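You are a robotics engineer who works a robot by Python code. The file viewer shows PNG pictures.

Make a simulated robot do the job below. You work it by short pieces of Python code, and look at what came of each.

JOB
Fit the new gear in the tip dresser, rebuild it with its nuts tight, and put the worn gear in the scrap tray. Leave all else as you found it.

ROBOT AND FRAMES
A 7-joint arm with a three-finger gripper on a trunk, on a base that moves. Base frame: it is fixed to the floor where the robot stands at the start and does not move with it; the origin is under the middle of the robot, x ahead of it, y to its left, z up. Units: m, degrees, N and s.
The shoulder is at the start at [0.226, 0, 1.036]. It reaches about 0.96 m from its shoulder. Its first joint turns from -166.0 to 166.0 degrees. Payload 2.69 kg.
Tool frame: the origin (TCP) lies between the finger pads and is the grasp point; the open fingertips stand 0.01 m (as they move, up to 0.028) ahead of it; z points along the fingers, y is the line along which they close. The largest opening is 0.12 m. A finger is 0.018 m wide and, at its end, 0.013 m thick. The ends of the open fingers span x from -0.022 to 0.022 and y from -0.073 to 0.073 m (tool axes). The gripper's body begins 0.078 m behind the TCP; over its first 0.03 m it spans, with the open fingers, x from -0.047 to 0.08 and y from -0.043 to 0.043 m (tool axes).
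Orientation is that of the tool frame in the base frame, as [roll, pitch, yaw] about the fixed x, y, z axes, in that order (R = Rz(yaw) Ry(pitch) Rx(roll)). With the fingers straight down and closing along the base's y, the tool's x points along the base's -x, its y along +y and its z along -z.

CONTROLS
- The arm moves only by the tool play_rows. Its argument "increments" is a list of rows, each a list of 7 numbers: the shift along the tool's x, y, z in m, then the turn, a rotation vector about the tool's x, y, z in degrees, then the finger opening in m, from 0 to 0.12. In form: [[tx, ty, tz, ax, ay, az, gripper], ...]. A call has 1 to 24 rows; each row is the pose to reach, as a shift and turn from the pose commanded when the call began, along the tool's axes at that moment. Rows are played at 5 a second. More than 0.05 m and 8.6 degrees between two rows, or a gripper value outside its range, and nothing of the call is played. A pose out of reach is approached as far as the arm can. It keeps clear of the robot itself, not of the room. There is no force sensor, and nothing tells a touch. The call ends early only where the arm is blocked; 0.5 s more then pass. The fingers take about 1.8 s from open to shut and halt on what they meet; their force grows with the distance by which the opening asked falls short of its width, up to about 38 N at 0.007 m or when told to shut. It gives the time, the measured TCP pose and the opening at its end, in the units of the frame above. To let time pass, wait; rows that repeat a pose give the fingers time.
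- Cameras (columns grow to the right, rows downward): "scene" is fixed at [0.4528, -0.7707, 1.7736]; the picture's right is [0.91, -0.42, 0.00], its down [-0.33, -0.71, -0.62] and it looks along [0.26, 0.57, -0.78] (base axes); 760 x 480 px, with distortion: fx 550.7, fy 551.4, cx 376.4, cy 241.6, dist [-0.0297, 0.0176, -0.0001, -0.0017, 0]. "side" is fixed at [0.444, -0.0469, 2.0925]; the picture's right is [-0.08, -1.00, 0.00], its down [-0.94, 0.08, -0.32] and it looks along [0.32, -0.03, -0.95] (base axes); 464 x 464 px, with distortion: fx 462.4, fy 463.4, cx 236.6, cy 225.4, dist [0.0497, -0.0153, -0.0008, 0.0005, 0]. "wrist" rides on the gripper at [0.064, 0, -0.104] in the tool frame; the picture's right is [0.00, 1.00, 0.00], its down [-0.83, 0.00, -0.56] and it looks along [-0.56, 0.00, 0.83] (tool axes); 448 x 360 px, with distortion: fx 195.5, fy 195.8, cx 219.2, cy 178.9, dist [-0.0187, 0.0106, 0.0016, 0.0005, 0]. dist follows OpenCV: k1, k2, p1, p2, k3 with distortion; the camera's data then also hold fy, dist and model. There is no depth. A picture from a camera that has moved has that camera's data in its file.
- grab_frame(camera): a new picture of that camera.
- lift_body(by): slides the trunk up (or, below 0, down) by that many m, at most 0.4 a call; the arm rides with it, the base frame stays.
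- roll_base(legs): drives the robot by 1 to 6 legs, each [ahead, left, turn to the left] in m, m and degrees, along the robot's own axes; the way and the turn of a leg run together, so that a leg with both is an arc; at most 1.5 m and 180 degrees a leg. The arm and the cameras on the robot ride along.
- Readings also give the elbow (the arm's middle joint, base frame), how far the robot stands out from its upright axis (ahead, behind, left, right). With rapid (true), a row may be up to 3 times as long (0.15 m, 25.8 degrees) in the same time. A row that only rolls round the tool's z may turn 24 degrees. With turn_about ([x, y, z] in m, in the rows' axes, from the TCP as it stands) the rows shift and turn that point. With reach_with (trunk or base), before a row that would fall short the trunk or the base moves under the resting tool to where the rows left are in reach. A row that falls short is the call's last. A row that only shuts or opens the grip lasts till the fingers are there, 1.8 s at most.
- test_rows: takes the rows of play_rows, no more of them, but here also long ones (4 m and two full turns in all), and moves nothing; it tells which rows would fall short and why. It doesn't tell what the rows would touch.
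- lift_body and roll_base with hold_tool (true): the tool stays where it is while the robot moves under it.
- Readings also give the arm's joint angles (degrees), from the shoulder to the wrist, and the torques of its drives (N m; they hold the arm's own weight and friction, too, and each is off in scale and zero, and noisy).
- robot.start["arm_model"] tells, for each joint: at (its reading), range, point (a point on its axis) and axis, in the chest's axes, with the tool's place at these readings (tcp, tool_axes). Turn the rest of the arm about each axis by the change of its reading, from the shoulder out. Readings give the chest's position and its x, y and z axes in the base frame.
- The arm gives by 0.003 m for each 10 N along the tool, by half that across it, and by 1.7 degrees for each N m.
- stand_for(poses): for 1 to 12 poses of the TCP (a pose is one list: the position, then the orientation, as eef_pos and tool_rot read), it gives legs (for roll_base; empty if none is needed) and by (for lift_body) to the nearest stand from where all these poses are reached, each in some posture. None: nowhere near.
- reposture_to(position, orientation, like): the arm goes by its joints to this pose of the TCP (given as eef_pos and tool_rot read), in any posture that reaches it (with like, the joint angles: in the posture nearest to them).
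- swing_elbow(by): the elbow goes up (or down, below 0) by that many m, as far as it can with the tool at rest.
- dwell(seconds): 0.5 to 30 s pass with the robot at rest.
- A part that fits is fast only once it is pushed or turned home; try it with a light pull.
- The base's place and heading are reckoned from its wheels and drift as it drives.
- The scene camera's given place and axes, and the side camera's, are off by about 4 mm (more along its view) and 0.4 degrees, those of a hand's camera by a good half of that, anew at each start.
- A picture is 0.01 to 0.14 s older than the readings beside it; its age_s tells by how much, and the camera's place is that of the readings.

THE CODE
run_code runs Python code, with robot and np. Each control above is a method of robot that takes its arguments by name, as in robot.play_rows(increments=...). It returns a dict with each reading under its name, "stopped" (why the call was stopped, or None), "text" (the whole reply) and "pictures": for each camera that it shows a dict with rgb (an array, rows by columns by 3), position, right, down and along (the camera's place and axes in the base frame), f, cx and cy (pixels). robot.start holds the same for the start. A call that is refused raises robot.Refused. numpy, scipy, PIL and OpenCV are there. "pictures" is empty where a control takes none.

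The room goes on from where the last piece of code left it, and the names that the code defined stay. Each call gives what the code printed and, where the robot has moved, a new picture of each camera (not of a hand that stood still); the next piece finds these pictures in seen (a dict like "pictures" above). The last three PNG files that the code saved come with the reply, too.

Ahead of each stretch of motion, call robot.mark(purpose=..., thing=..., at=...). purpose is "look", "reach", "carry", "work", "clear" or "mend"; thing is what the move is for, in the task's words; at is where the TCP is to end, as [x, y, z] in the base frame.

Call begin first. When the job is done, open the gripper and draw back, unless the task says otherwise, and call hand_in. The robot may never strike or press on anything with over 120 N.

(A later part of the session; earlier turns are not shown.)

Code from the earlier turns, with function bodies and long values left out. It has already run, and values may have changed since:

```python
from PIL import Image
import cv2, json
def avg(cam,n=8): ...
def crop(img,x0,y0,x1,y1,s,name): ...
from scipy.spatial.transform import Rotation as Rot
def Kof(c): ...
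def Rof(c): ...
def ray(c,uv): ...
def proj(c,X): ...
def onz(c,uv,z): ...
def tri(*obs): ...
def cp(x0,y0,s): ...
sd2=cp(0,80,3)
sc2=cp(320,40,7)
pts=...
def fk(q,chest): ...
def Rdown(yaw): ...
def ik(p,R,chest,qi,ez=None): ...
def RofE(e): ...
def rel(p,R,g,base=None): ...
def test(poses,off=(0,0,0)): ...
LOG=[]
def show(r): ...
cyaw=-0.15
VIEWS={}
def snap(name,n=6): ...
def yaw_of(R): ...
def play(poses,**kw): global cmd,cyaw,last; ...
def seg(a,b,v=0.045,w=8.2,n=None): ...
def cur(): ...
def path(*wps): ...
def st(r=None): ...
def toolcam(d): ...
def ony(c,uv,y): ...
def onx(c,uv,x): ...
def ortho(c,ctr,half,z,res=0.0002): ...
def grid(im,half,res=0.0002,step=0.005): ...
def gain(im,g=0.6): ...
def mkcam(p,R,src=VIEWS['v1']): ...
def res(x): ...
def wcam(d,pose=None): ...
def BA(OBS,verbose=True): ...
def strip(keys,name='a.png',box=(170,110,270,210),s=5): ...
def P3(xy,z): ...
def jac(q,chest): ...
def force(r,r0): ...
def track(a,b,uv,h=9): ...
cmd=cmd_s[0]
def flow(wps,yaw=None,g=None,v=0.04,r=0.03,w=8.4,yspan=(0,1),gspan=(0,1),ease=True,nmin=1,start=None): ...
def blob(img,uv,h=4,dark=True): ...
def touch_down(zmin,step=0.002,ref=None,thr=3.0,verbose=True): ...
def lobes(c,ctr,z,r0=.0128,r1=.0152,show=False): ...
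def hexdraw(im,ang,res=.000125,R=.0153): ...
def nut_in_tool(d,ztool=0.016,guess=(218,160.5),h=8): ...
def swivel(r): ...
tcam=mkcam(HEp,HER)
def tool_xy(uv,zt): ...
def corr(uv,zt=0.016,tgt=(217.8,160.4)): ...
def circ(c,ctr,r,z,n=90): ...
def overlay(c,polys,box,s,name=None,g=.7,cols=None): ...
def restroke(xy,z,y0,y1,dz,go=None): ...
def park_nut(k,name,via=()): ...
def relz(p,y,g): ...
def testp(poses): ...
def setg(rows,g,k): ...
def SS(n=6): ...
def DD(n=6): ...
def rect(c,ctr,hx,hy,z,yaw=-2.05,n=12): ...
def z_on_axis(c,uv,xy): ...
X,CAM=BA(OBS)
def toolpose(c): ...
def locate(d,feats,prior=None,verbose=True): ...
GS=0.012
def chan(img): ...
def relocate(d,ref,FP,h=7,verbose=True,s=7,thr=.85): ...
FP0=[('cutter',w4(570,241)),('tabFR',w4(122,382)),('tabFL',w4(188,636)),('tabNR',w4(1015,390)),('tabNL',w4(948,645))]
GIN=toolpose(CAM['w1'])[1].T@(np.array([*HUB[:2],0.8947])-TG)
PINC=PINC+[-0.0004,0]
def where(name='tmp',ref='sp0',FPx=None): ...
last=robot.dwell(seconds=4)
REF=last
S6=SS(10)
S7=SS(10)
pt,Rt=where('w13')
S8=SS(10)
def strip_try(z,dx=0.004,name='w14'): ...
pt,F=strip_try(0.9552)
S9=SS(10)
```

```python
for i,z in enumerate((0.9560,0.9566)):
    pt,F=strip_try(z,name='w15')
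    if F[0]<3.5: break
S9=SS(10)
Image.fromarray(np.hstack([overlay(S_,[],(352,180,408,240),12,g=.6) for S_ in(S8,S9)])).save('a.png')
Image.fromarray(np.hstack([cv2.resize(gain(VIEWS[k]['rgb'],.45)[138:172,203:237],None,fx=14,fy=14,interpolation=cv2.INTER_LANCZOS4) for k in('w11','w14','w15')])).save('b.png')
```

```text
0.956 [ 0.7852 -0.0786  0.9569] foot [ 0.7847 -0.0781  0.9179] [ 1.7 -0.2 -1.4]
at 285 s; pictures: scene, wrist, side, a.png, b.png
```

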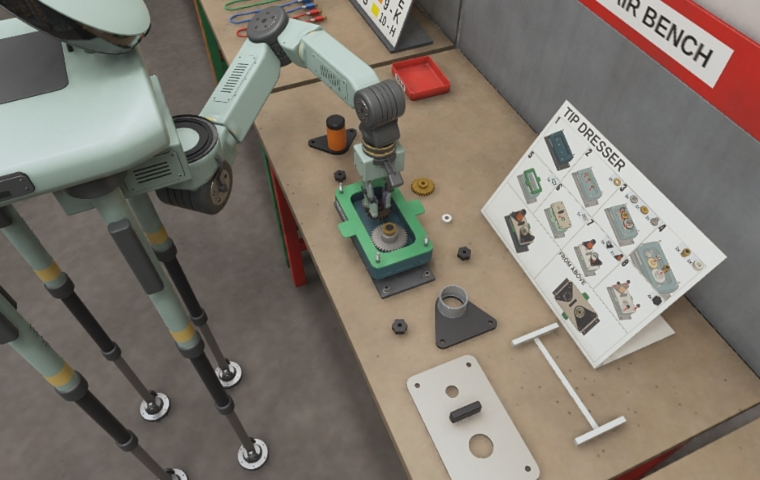

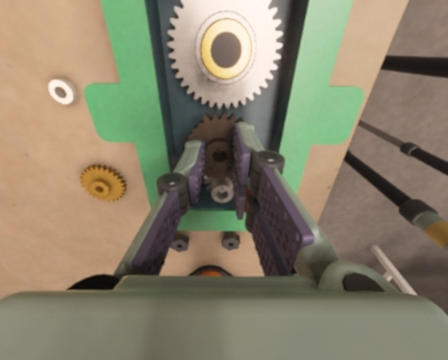

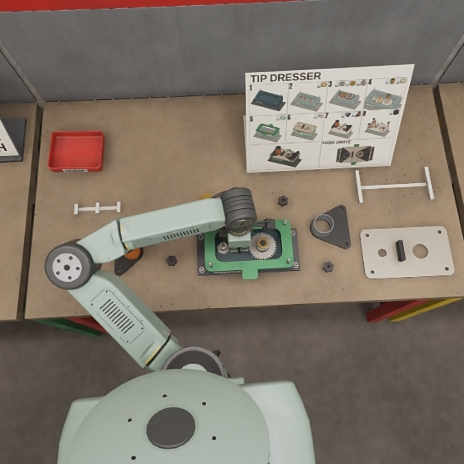

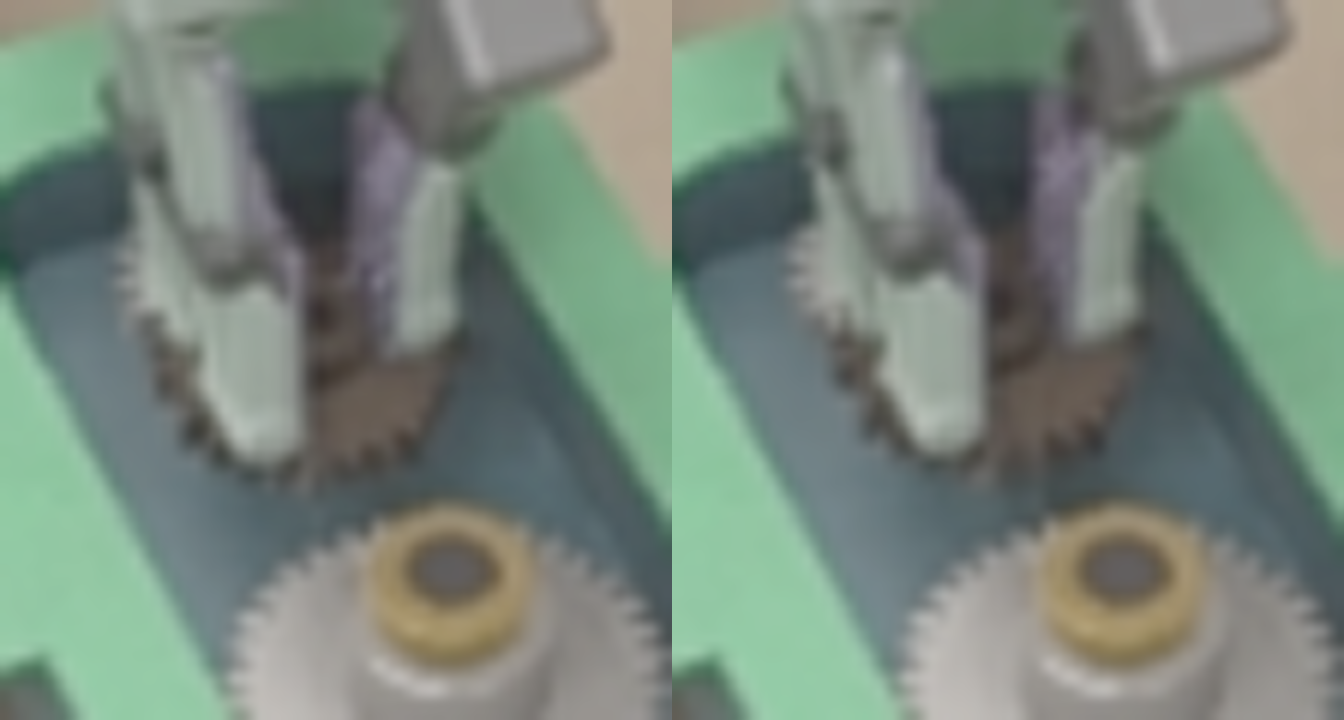

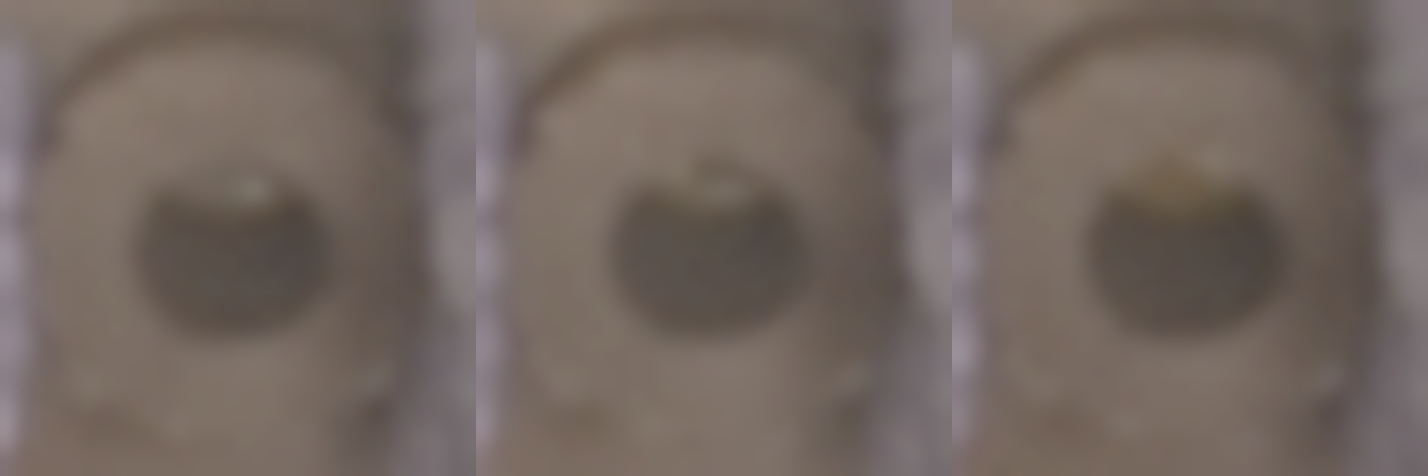

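```python
play([(P3(PINC+[.006,0],0.9555),88,GS),(P3(PINC+[.008,0],0.9553),88,GS),(P3(PINC+[.010,0],0.9553),88,GS)]); pt,Rt=where('w16'); print(pt,'foot',pt+Rt@GIN,force(last,REF))
S10=SS(10)
Image.fromarray(np.hstack([overlay(S_,[],(352,180,408,240),12,g=.6) for S_ in(S9,S10)])).save('a.png')
Image.fromarray(np.hstack([cv2.resize(gain(VIEWS[k]['rgb'],.45)[138:172,203:237],None,fx=14,fy=14,interpolation=cv2.INTER_LANCZOS4) for k in('w14','w15','w16')])).save('b.png')
crop(gain(DD()['rgb'],.6),200,215,300,275,12,'c.png')
```

```text
[ 0.7925 -0.0778  0.9565] foot [ 0.792  -0.0773  0.9175] [ 1.  -0.4 -2.6]
at 286 s; pictures: scene, wrist, side, a.png, b.png, c.png
```

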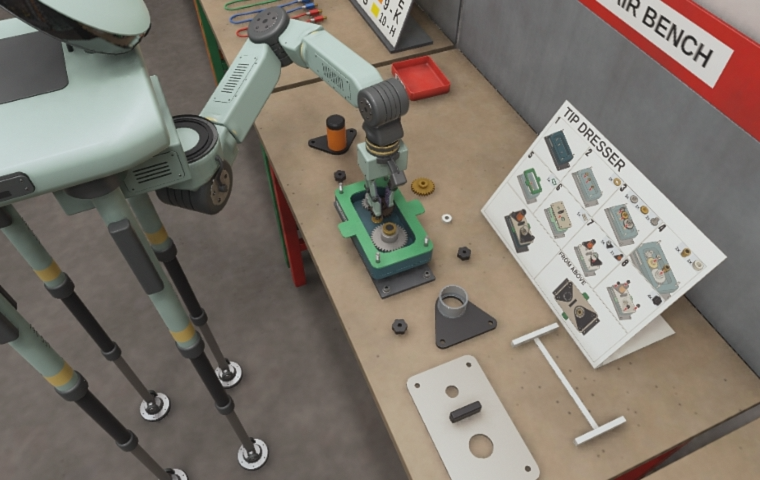

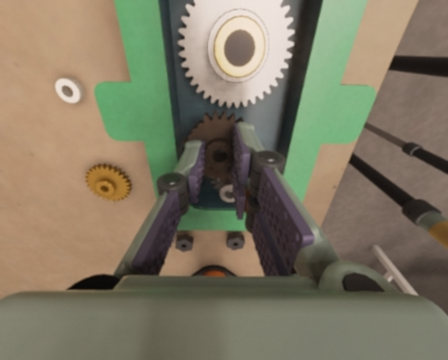

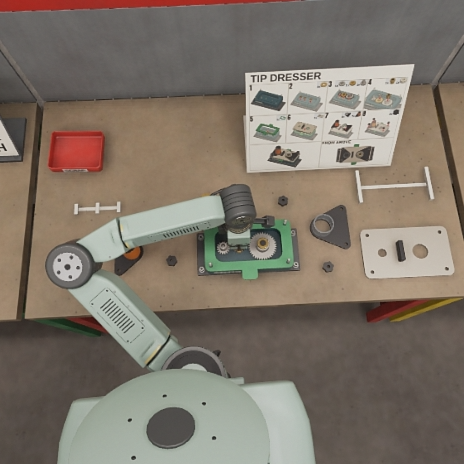

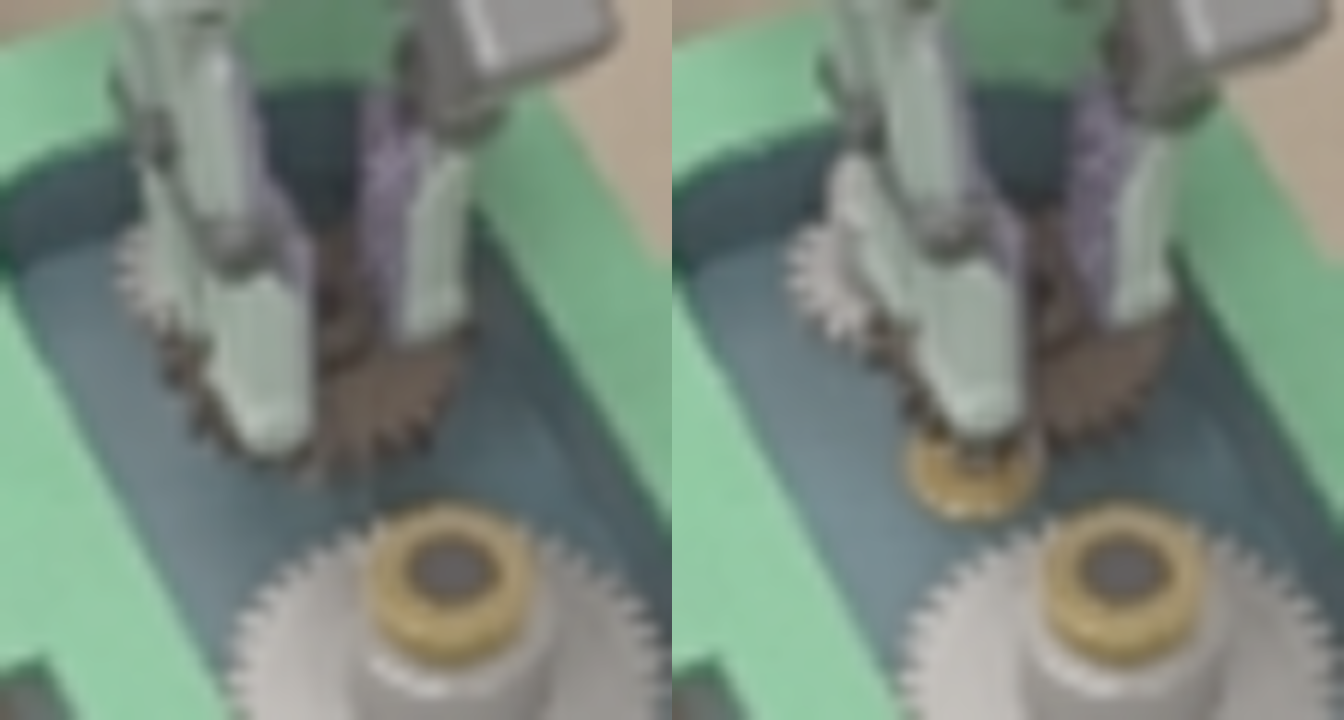

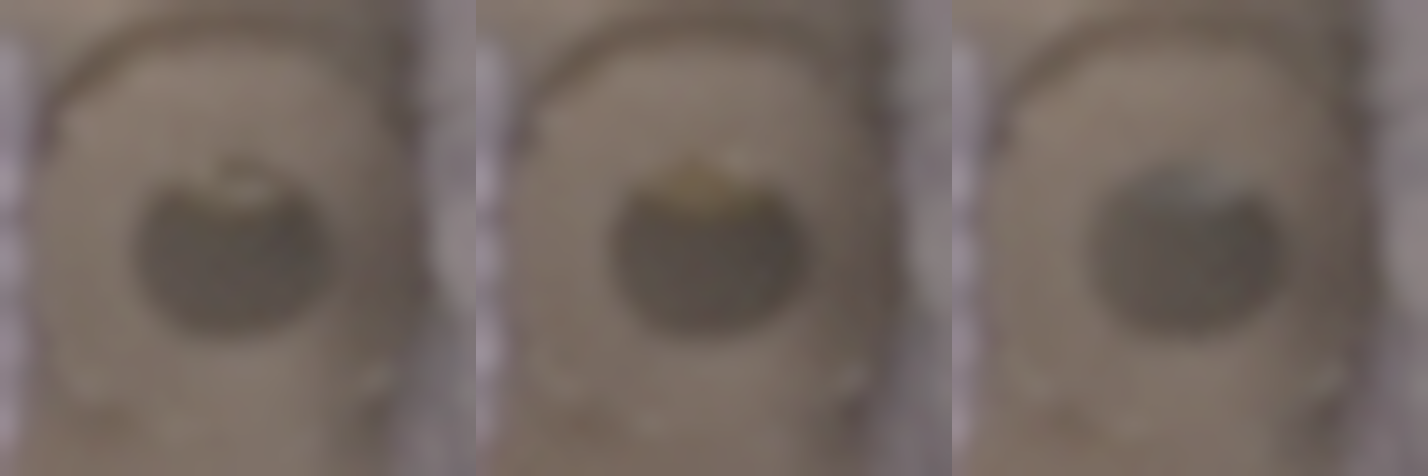

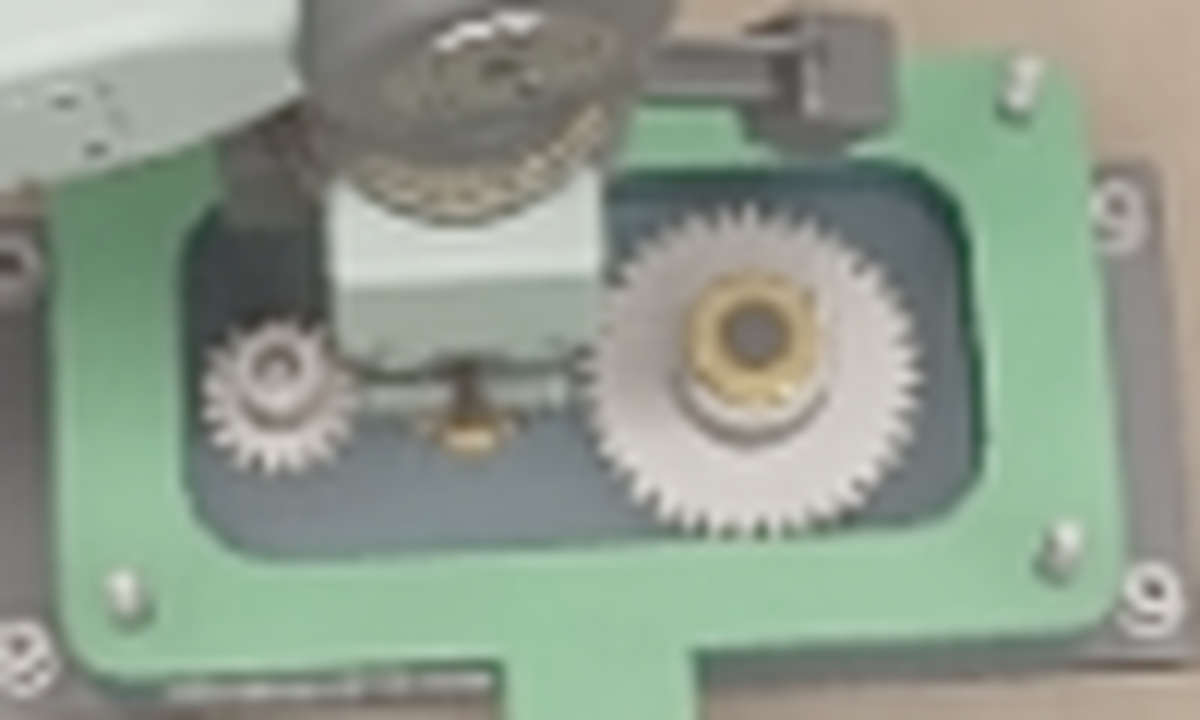

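```python
for k in('trayFL','trayNR','trayFR'): print(k,tri((CAM['S'],pts[k][0]),(CAM['D'],pts[k][1])))
print('NL',tri((CAM['S'],sc2(507,170)),(CAM['D'],sd2(146,263))))
print('floor FL',tri((CAM['S'],sc2(748,166)),(CAM['D'],sd2(171,173))))
for T in ([1.10,.345],[1.095,.335]):
    rows=flow([P3(cmd[0],0.99),(0.95,0.13,0.97),P3(T,0.94),P3(T,0.892)],yaw=88,r=[0.02,.05,.03])
    print(T,len(rows),testp(rows[:24]))
```

```text
trayFL (array([1.1837, 0.4371, 0.8758]), np.float64(0.0009701804429187704))
trayNR (array([1.0537, 0.292 , 0.8834]), np.float64(0.0012492121190126305))
trayFR (array([1.1666, 0.2848, 0.8872]), np.float64(0.0001032452425040488))
NL (array([1.072 , 0.4454, 0.873 ]), np.float64(0.00041661043141192895))
floor FL (array([1.1778, 0.4323, 0.8543]), np.float64(3.6786849428208466e-05))
[1.1, 0.345] 20 every row is in reach
[1.095, 0.335] 20 every row is in reach
at 286 s; pictures: scene, wrist, side
```

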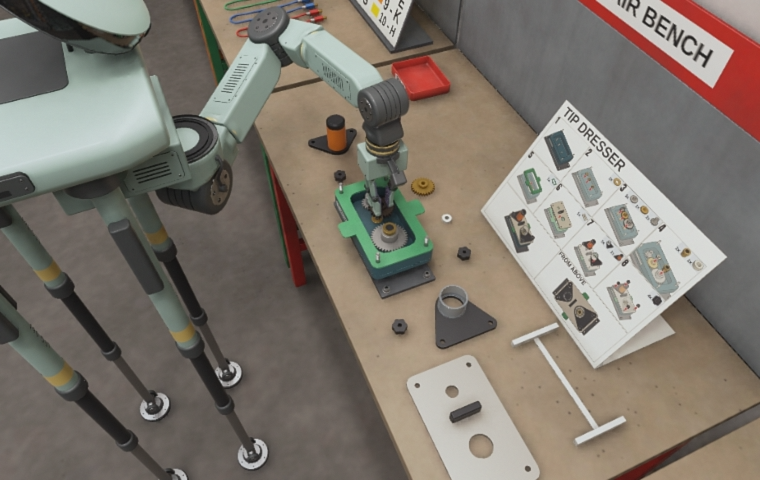

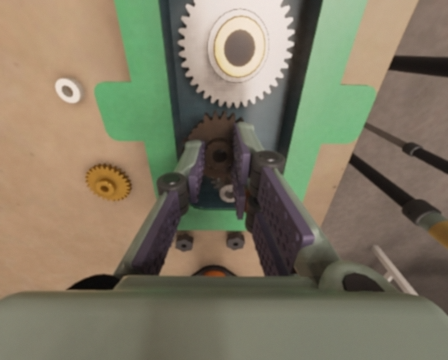

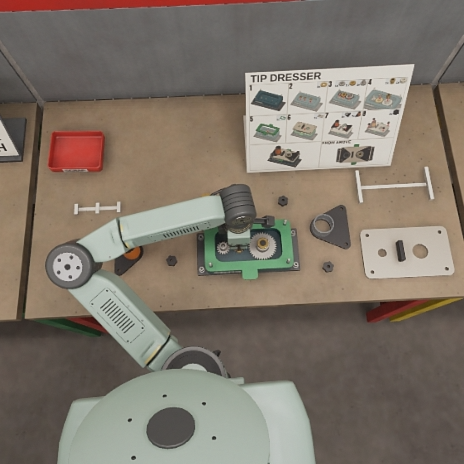

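```python
TAX=np.array([np.sin(np.radians(25)),-np.cos(np.radians(25)),0])
def Rt_(y,t): return Rot.from_rotvec(TAX*np.radians(t)).as_matrix()@Rdown(y)
print(Rt_(88,6)[:,2])
def playT(poses,tilts):
    global last,cmd,cyaw
    for i in range(0,len(poses),24):
        ch=poses[i:i+24]; ts=tilts[i:i+24]
        r=robot.play_rows(increments=[rel(p,Rt_(y,t),g) for (p,y,g),t in zip(ch,ts)]); last=r
        cmd=[np.array(ch[-1][0],float),Rt_(ch[-1][1],ts[-1]),ch[-1][2]]; cyaw=ch[-1][1]
        LOG.append((cmd[0].copy(),cyaw,cmd[2],{k:v for k,v in r.items() if k!='pictures'}))
        if r['stopped']: print('STOPPED',r['stopped'],r['text']); raise RuntimeError('stopped')
T=np.array([1.103,0.348])
robot.mark(purpose='carry',thing='worn gear',at=[*T,0.892])
rows=flow([P3(cmd[0],1.008),(0.90,0.06,1.005),P3(T,0.95),P3(T,0.902)],r=[0.025,.05,.03],v=0.042)
n=len(rows); print(n)
playT(rows,list(np.clip((np.arange(n)-4)/(n-8),0,1)*6)); st(); print(last['joint angles'],last['elbow']); ref=last; d=snap('t0')
crop(gain(d['rgb'],.8),60,20,380,280,3.5,'a.png'); S11=SS()
crop(gain(S11['rgb'],.7),340,185,420,260,12,'b.png')
```

```text
[ 0.0947  0.0442 -0.9945]
20
t 290.7 pos [1.102, 0.3476, 0.9014] err mm [-1.  -0.4 -0.6] yaw 88.0 rot err [0.1 0.3 0.2] g 0.0205 q7 96.9 tau [-0.07, 29.5, -6.93, -0.77, 0.05, -0.22, -0.09]
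[-45.8, 97.9, 87.9, 40.5, 88.6, 92.0, 96.9] [0.7287, 0.2717, 1.0863]
at 291 s; pictures: scene, wrist, side, a.png, b.png
```

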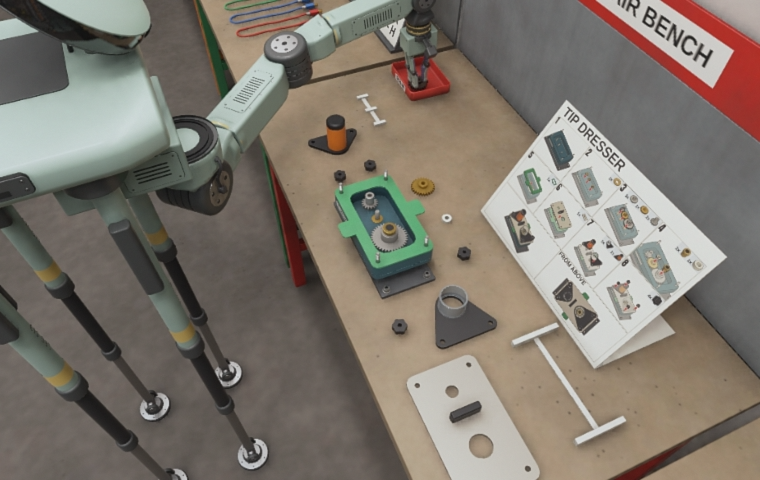

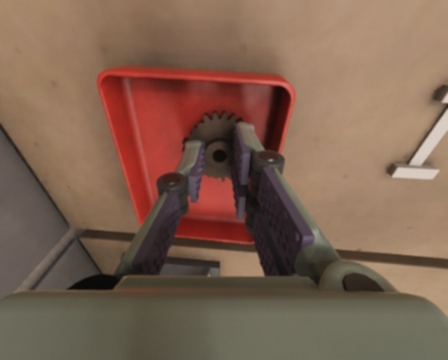

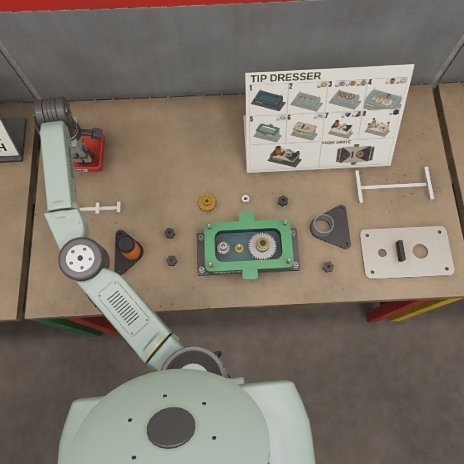

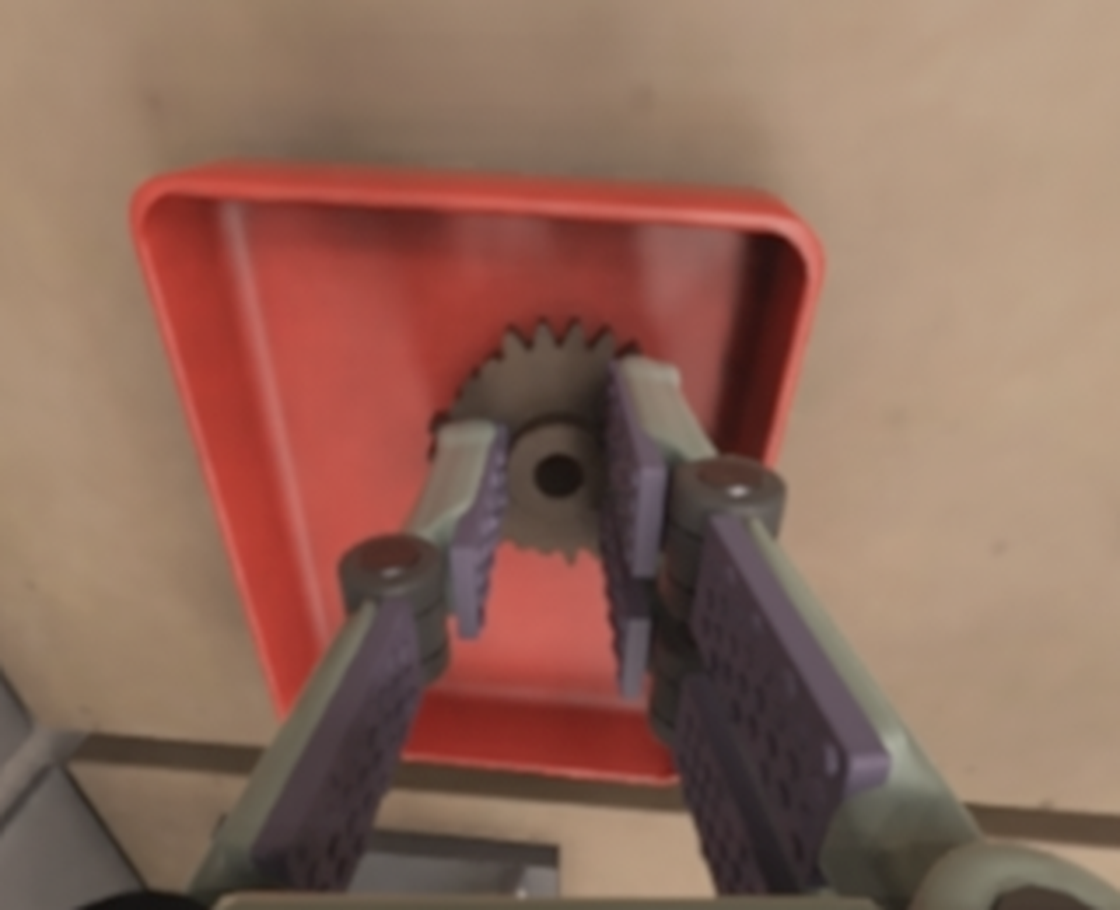

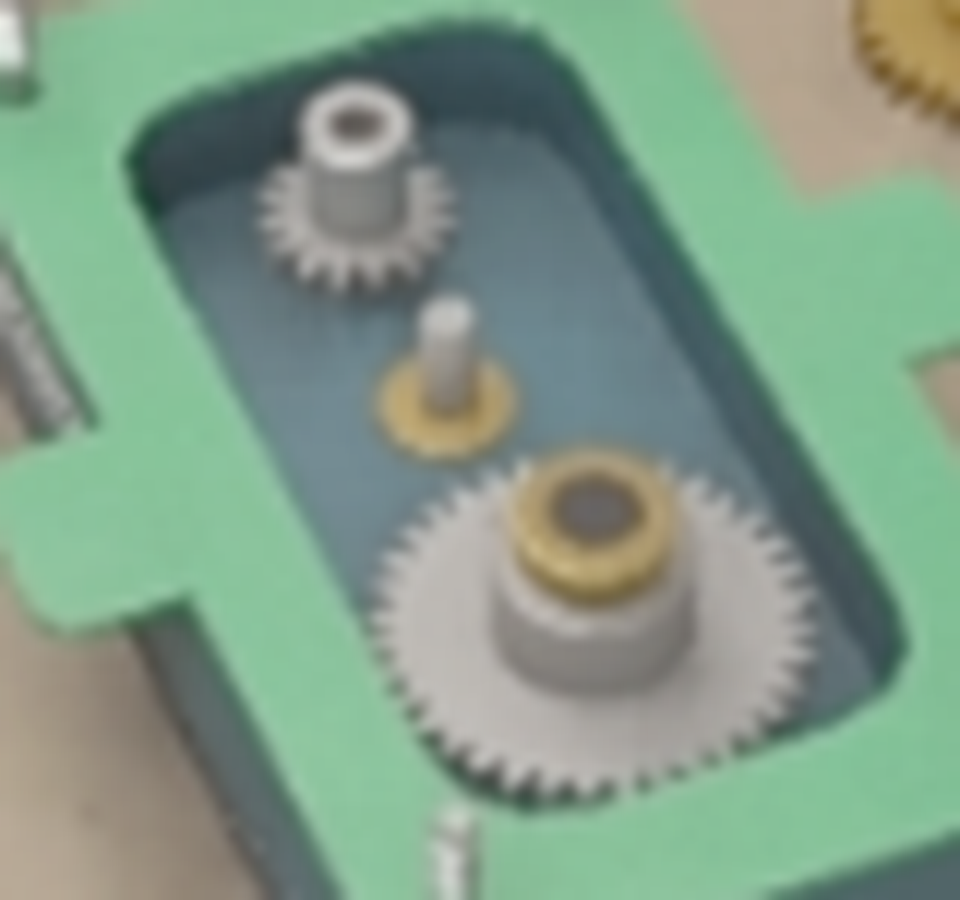

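```python
for z in (0.893,0.8905,0.888):
    playT([(P3(T,z),88,GS)],[6]); F=force(last,ref); print(z,last['eef_pos'],F)
    if F[2]<-3: break
```

```text
0.893 [1.1022, 0.3479, 0.8928] [-0.1  0.1 -1.7]
0.8905 [1.1013, 0.3478, 0.8924] [-1.6 -0.4 -8.7]
at 292 s; pictures: scene, wrist, side
```

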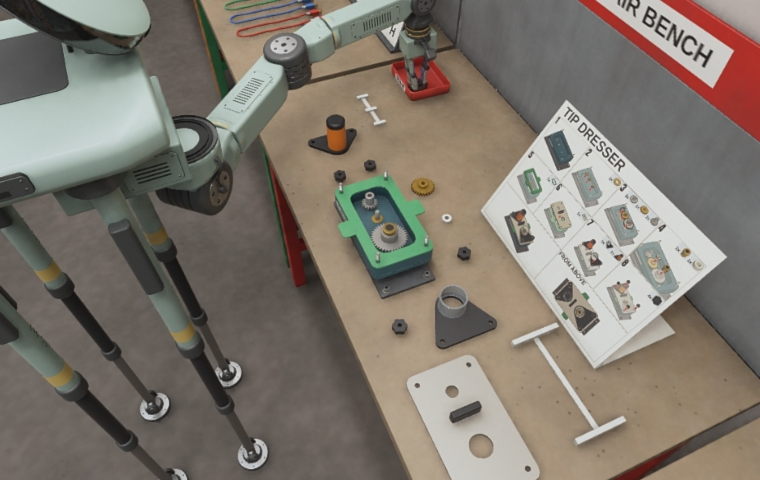

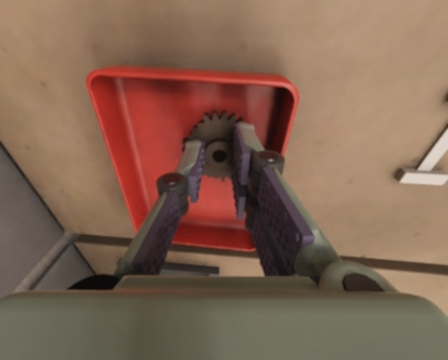

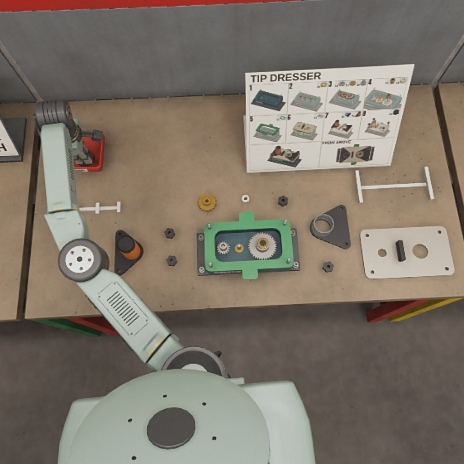

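```python
def teeth(c,ctr,z,r,Ns,span=None):
    th=np.radians(np.arange(0,360,.5)); uv=proj(c,np.c_[ctr[0]+r*np.cos(th),ctr[1]+r*np.sin(th),np.full(len(th),z)]).astype(np.float32)
    ok=(uv[:,0]>0)&(uv[:,0]<447)&(uv[:,1]>0)&(uv[:,1]<275)
    if span is not None: ok&=np.abs((np.degrees(th)-span[0]+180)%360-180)<span[1]
    g=cv2.remap(c['rgb'][...,0].astype(np.float32),uv[None,:,0],uv[None,:,1],cv2.INTER_CUBIC)[0]; g=(g-g[ok].mean())*ok
    A={N:(g*np.exp(1j*N*th)).sum() for N in Ns}; N=max(A,key=lambda n:abs(A[n])); return N,round(np.degrees(np.angle(A[N]))/N,1),{n:int(abs(a)) for n,a in A.items()}
NG=X['gear']
for k in('m0','sp0','v1'): print(k,teeth(CAM[k],NG,.857,.0255,range(23,29)))
print('big',teeth(CAM['sp0'],X['cutter'],.905,.0385,range(35,42)),'pinion',teeth(CAM['sp0'],X['pinion'],.905,.0165,range(14,19),(-92,100)))
Image.fromarray(np.hstack([grid(ortho(CAM[k],NG,.033,.857,.00012),.033,.00012) for k in('m0','sp0')])).save('a.png')
```

```text
m0 (27, np.float64(-3.5), {23: 1190, 24: 1049, 25: 2312, 26: 3281, 27: 5406, 28: 2843})
sp0 (27, np.float64(-1.4), {23: 1205, 24: 611, 25: 814, 26: 694, 27: 2150, 28: 1822})
v1 (27, np.float64(-2.1), {23: 581, 24: 476, 25: 267, 26: 915, 27: 1260, 28: 674})
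big (36, np.float64(3.1), {35: 811, 36: 1767, 37: 1201, 38: 522, 39: 299, 40: 355, 41: 549}) pinion (17, np.float64(3.8), {14: 2494, 15: 1618, 16: 5694, 17: 6866, 18: 3849})
at 292 s; pictures: a.png
```

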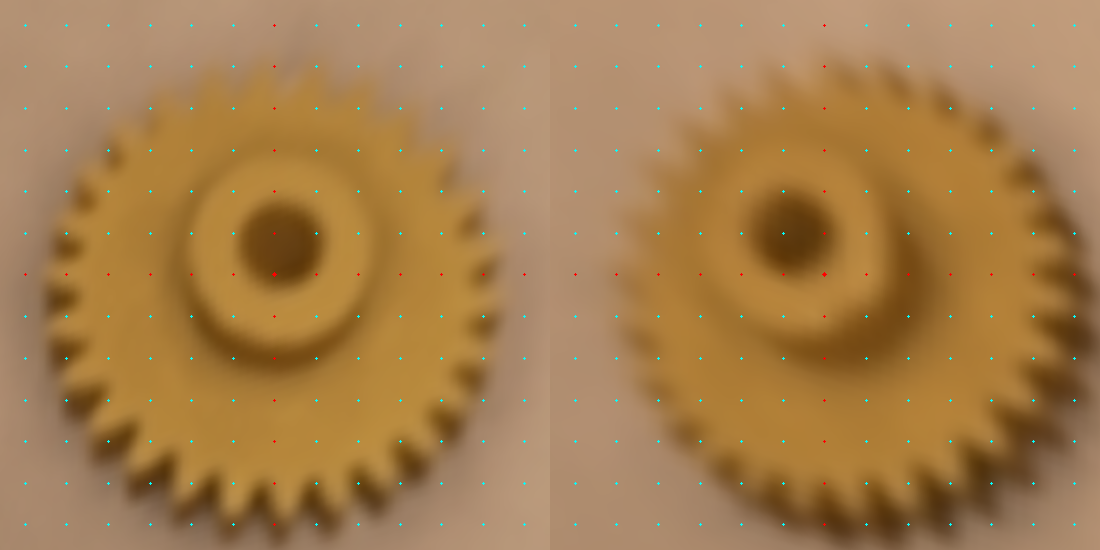

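```python
robot.mark(purpose='clear',thing='worn gear',at=[*T,0.94])
playT([(P3(T,0.8928),88,GS),(P3(T,0.8928),88,.036)],[6,6]); snap('t1')
NGC=np.array([0.9372,0.0015]); ZN=0.8855
robot.mark(purpose='reach',thing='new gear',at=[*NGC,ZN])
rows=[(P3(T-[.001,0],0.906),88,.036)]
rows+=flow([P3(T-[.004,.002],0.95),P3(NGC,0.95),P3(NGC,0.897)],r=[0.025,.04],v=0.042,start=rows[-1])
rows+=[(P3(NGC,0.892),88,.036),(P3(NGC,0.890),88,.036)]
n=len(rows); playT(rows,list(6-np.clip((np.arange(n)-3)/(n-8),0,1)*6)); st(); print(last['joint angles'],last['elbow']); REF=last; d=snap('n0',10)
print(proj(tcam,[(0,0,.0227+.0045)]))
overlay(wcam(d,cmd),[circ(wcam(d,cmd),NGC,.011,.8628,40),circ(wcam(d,cmd),NGC,.005,.8628,20)],(175,105,265,195),10,'a.png',g=.8)
crop(gain(SS()['rgb'],.8),380,45,465,110,10,'b.png')
```

```text
t 296.7 pos [0.9363, 0.0026, 0.8908] err mm [-0.9  1.1  0.8] yaw 88 rot err [-0.2  0.   0.4] g 0.036 q7 34.6 tau [-0.5, 17.49, -10.27, -1.83, 0.05, -0.19, -0.04]
[-49.3, 101.2, 85.3, 105.7, 78.0, 91.3, 34.6] [0.7159, 0.2819, 1.109]
[[217.762  152.0795]]
at 297 s; pictures: scene, wrist, side, a.png, b.png
```

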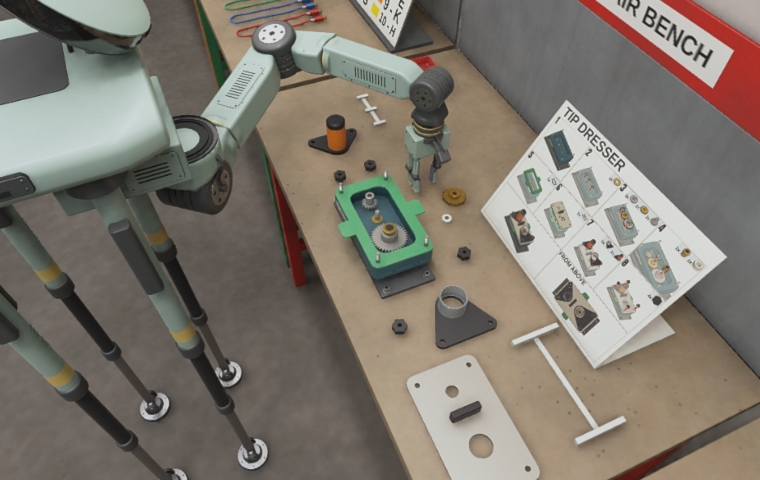

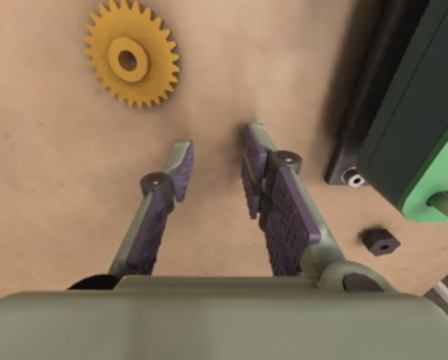

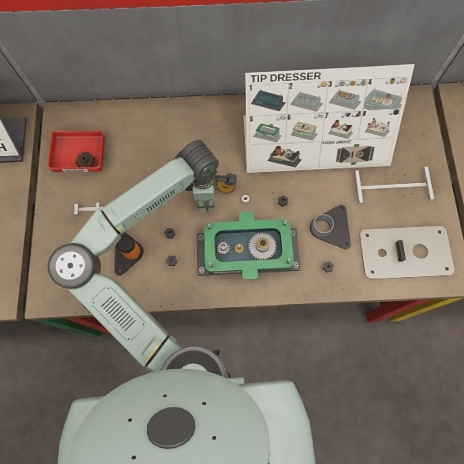

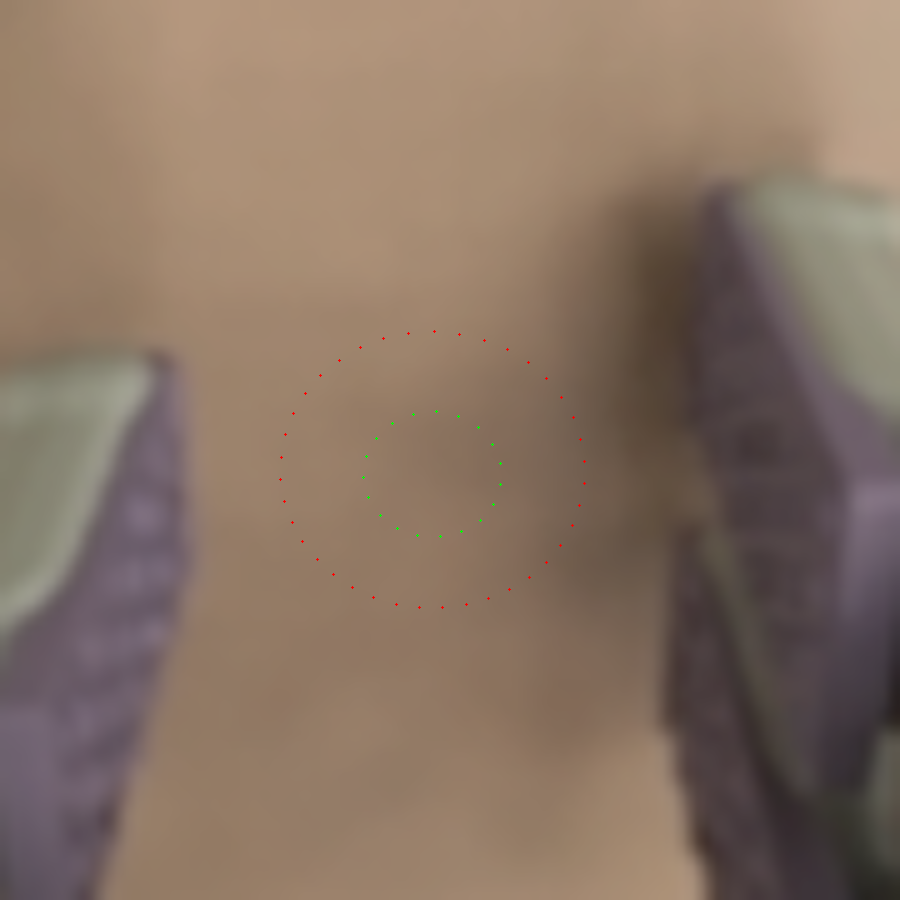

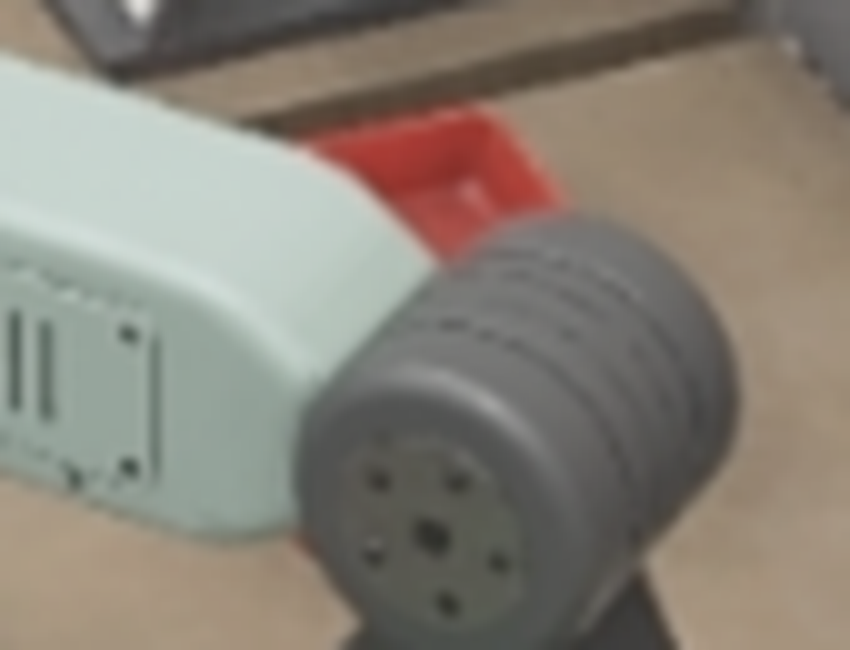

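```python
S12=SS(10); D12=DD(10); d=VIEWS['n0']; c=wcam(d)
crop(gain(d['rgb'],.8),70,0,200,120,8,'a.png'); crop(gain(S12['rgb'],.8),400,160,500,260,9,'b.png')
df=np.abs(S12['rgb'].astype(int)-S11['rgb'].astype(int)).max(2); Image.fromarray(np.clip(df*4,0,255).astype(np.uint8)).resize((1140,720)).save('c.png')
print(onz(c,(127,61),.8628)); print(LOG[-1][3]['text'])
for r_ in rows: print(r_[0])
```

```text
[ 0.9869 -0.0555  0.8628]
clock: 296.7
eef_pos: [0.9363, 0.0026, 0.8908]
tool_rot: [-180.0, -0.2, -91.6]
grip_width: 0.036
joint angles: [-49.3, 101.2, 85.3, 105.7, 78.0, 91.3, 34.6]
joint torques: [-0.5, 17.49, -10.27, -1.83, 0.05, -0.19, -0.04]
elbow: [0.7159, 0.2819, 1.109]
joints allow a turn about the tool's z of: [130.0, -210.0]
trunk travel left (down, up): [-0.613, 0.0]
robot x, y, heading: [0.2302, 0.0387, 0.1]
stands out: [0.758, 0.306, 0.313, 0.306]
chest position: [0.354, 0.0405, 1.036]
chest axes: [[1.0, -0.0012, 0.0], [0.0012, 1.0, 0.0], [0.0, 0.0, 1.0]]
[1.102 0.348 0.906]
[1.101  0.3473 0.9203]
[1.0981 0.3431 0.9405]
[1.0875 0.3215 0.95  ]
[1.0741 0.2929 0.95  ]
[1.059  0.2609 0.95  ]
[1.0429 0.2266 0.95  ]
[1.0261 0.1908 0.95  ]
[1.0091 0.1545 0.95  ]
[0.9923 0.1187 0.95  ]
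[0.9761 0.0844 0.95  ]
[0.9611 0.0524 0.95  ]
[0.9477 0.0239 0.9481]
[0.9391 0.0055 0.9319]
[0.9372 0.0016 0.9113]
[0.9372 0.0015 0.897 ]
[0.9372 0.0015 0.892 ]
[0.9372 0.0015 0.89  ]
at 297 s; pictures: a.png, b.png, c.png
```

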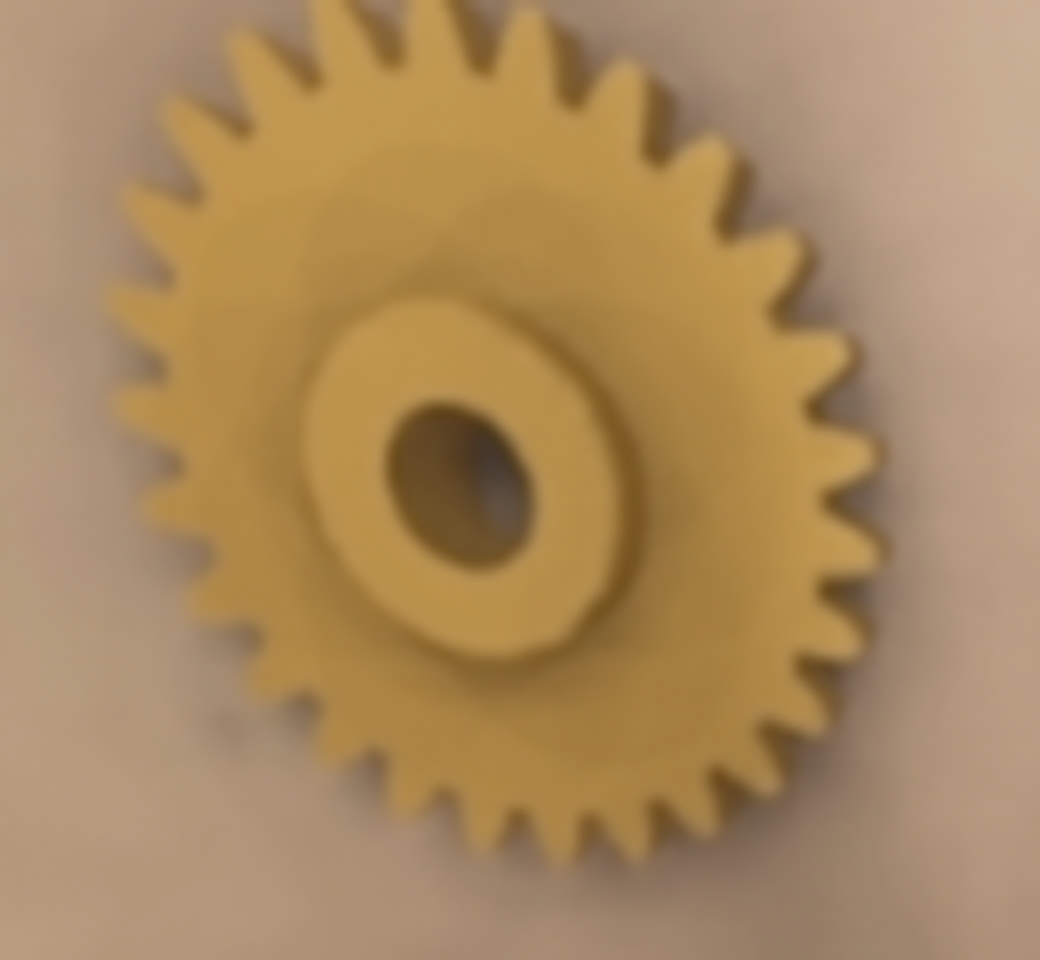

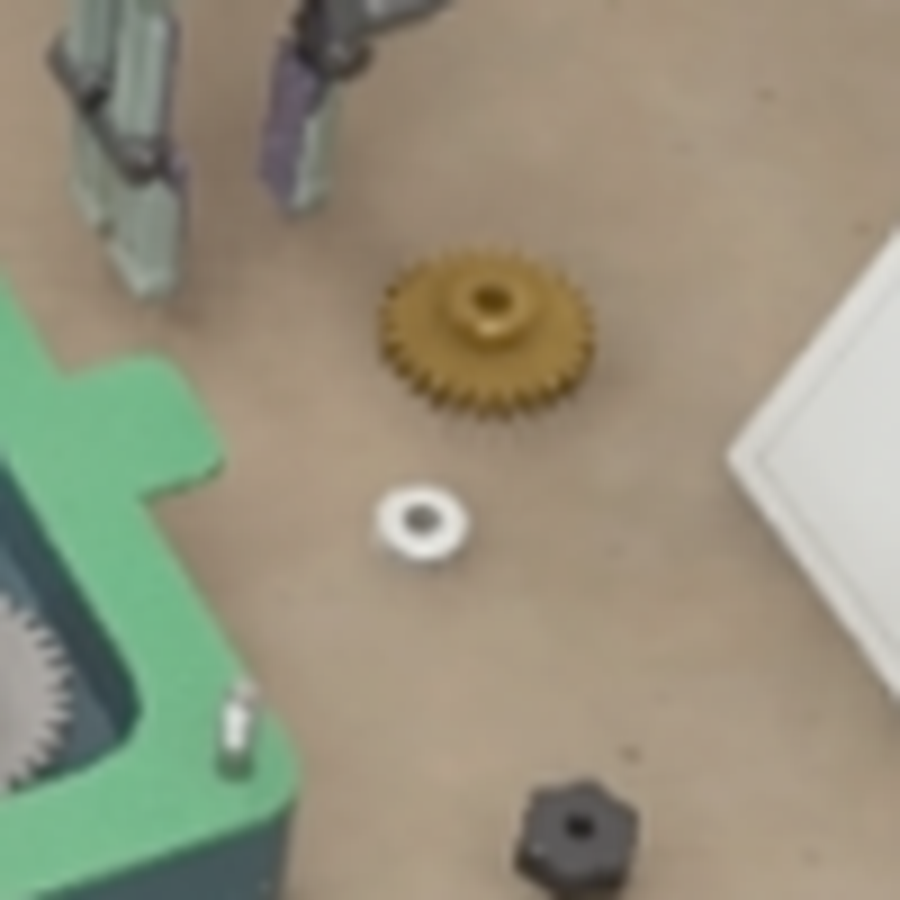

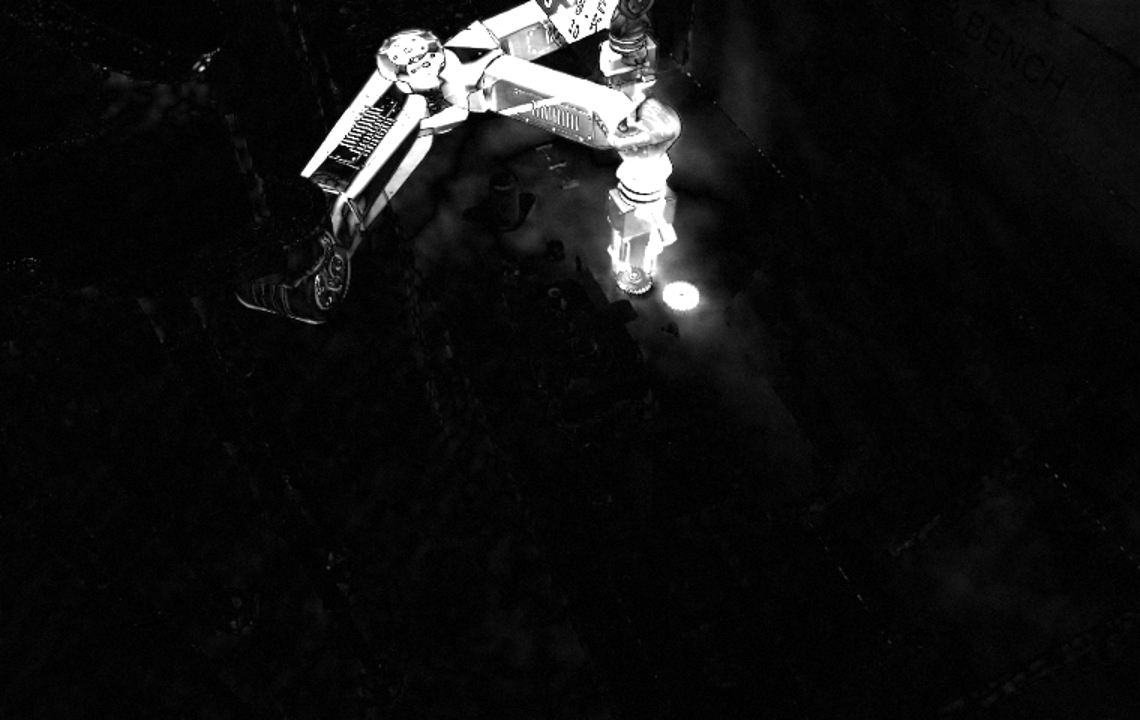

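```python
NGC=np.array([0.9880,-0.0558])
robot.mark(purpose='mend',thing='new gear, which has moved',at=[*NGC,ZN])
rows=flow([P3(cmd[0],0.912),P3(NGC,0.912),P3(NGC,0.895)],r=[0.015,.015],v=0.03)+[(P3(NGC,0.892),88,.036)]
play(rows); st(); REF=last; d=snap('n1',10)
c=wcam(d,cmd)
overlay(c,[circ(c,NGC,.011,.8628,40),circ(c,NGC,.005,.8628,20)],(175,105,265,195),10,'a.png',g=.8)
```

```text
t 298.3 pos [0.987, -0.0577, 0.8902] err mm [-1.  -1.9 -1.8] yaw 88 rot err [-0.1  0.   0.4] g 0.036 q7 35.4 tau [-0.64, 20.16, -10.65, -1.68, 0.06, -0.15, -0.1]
at 298 s; pictures: scene, wrist, side, a.png
```

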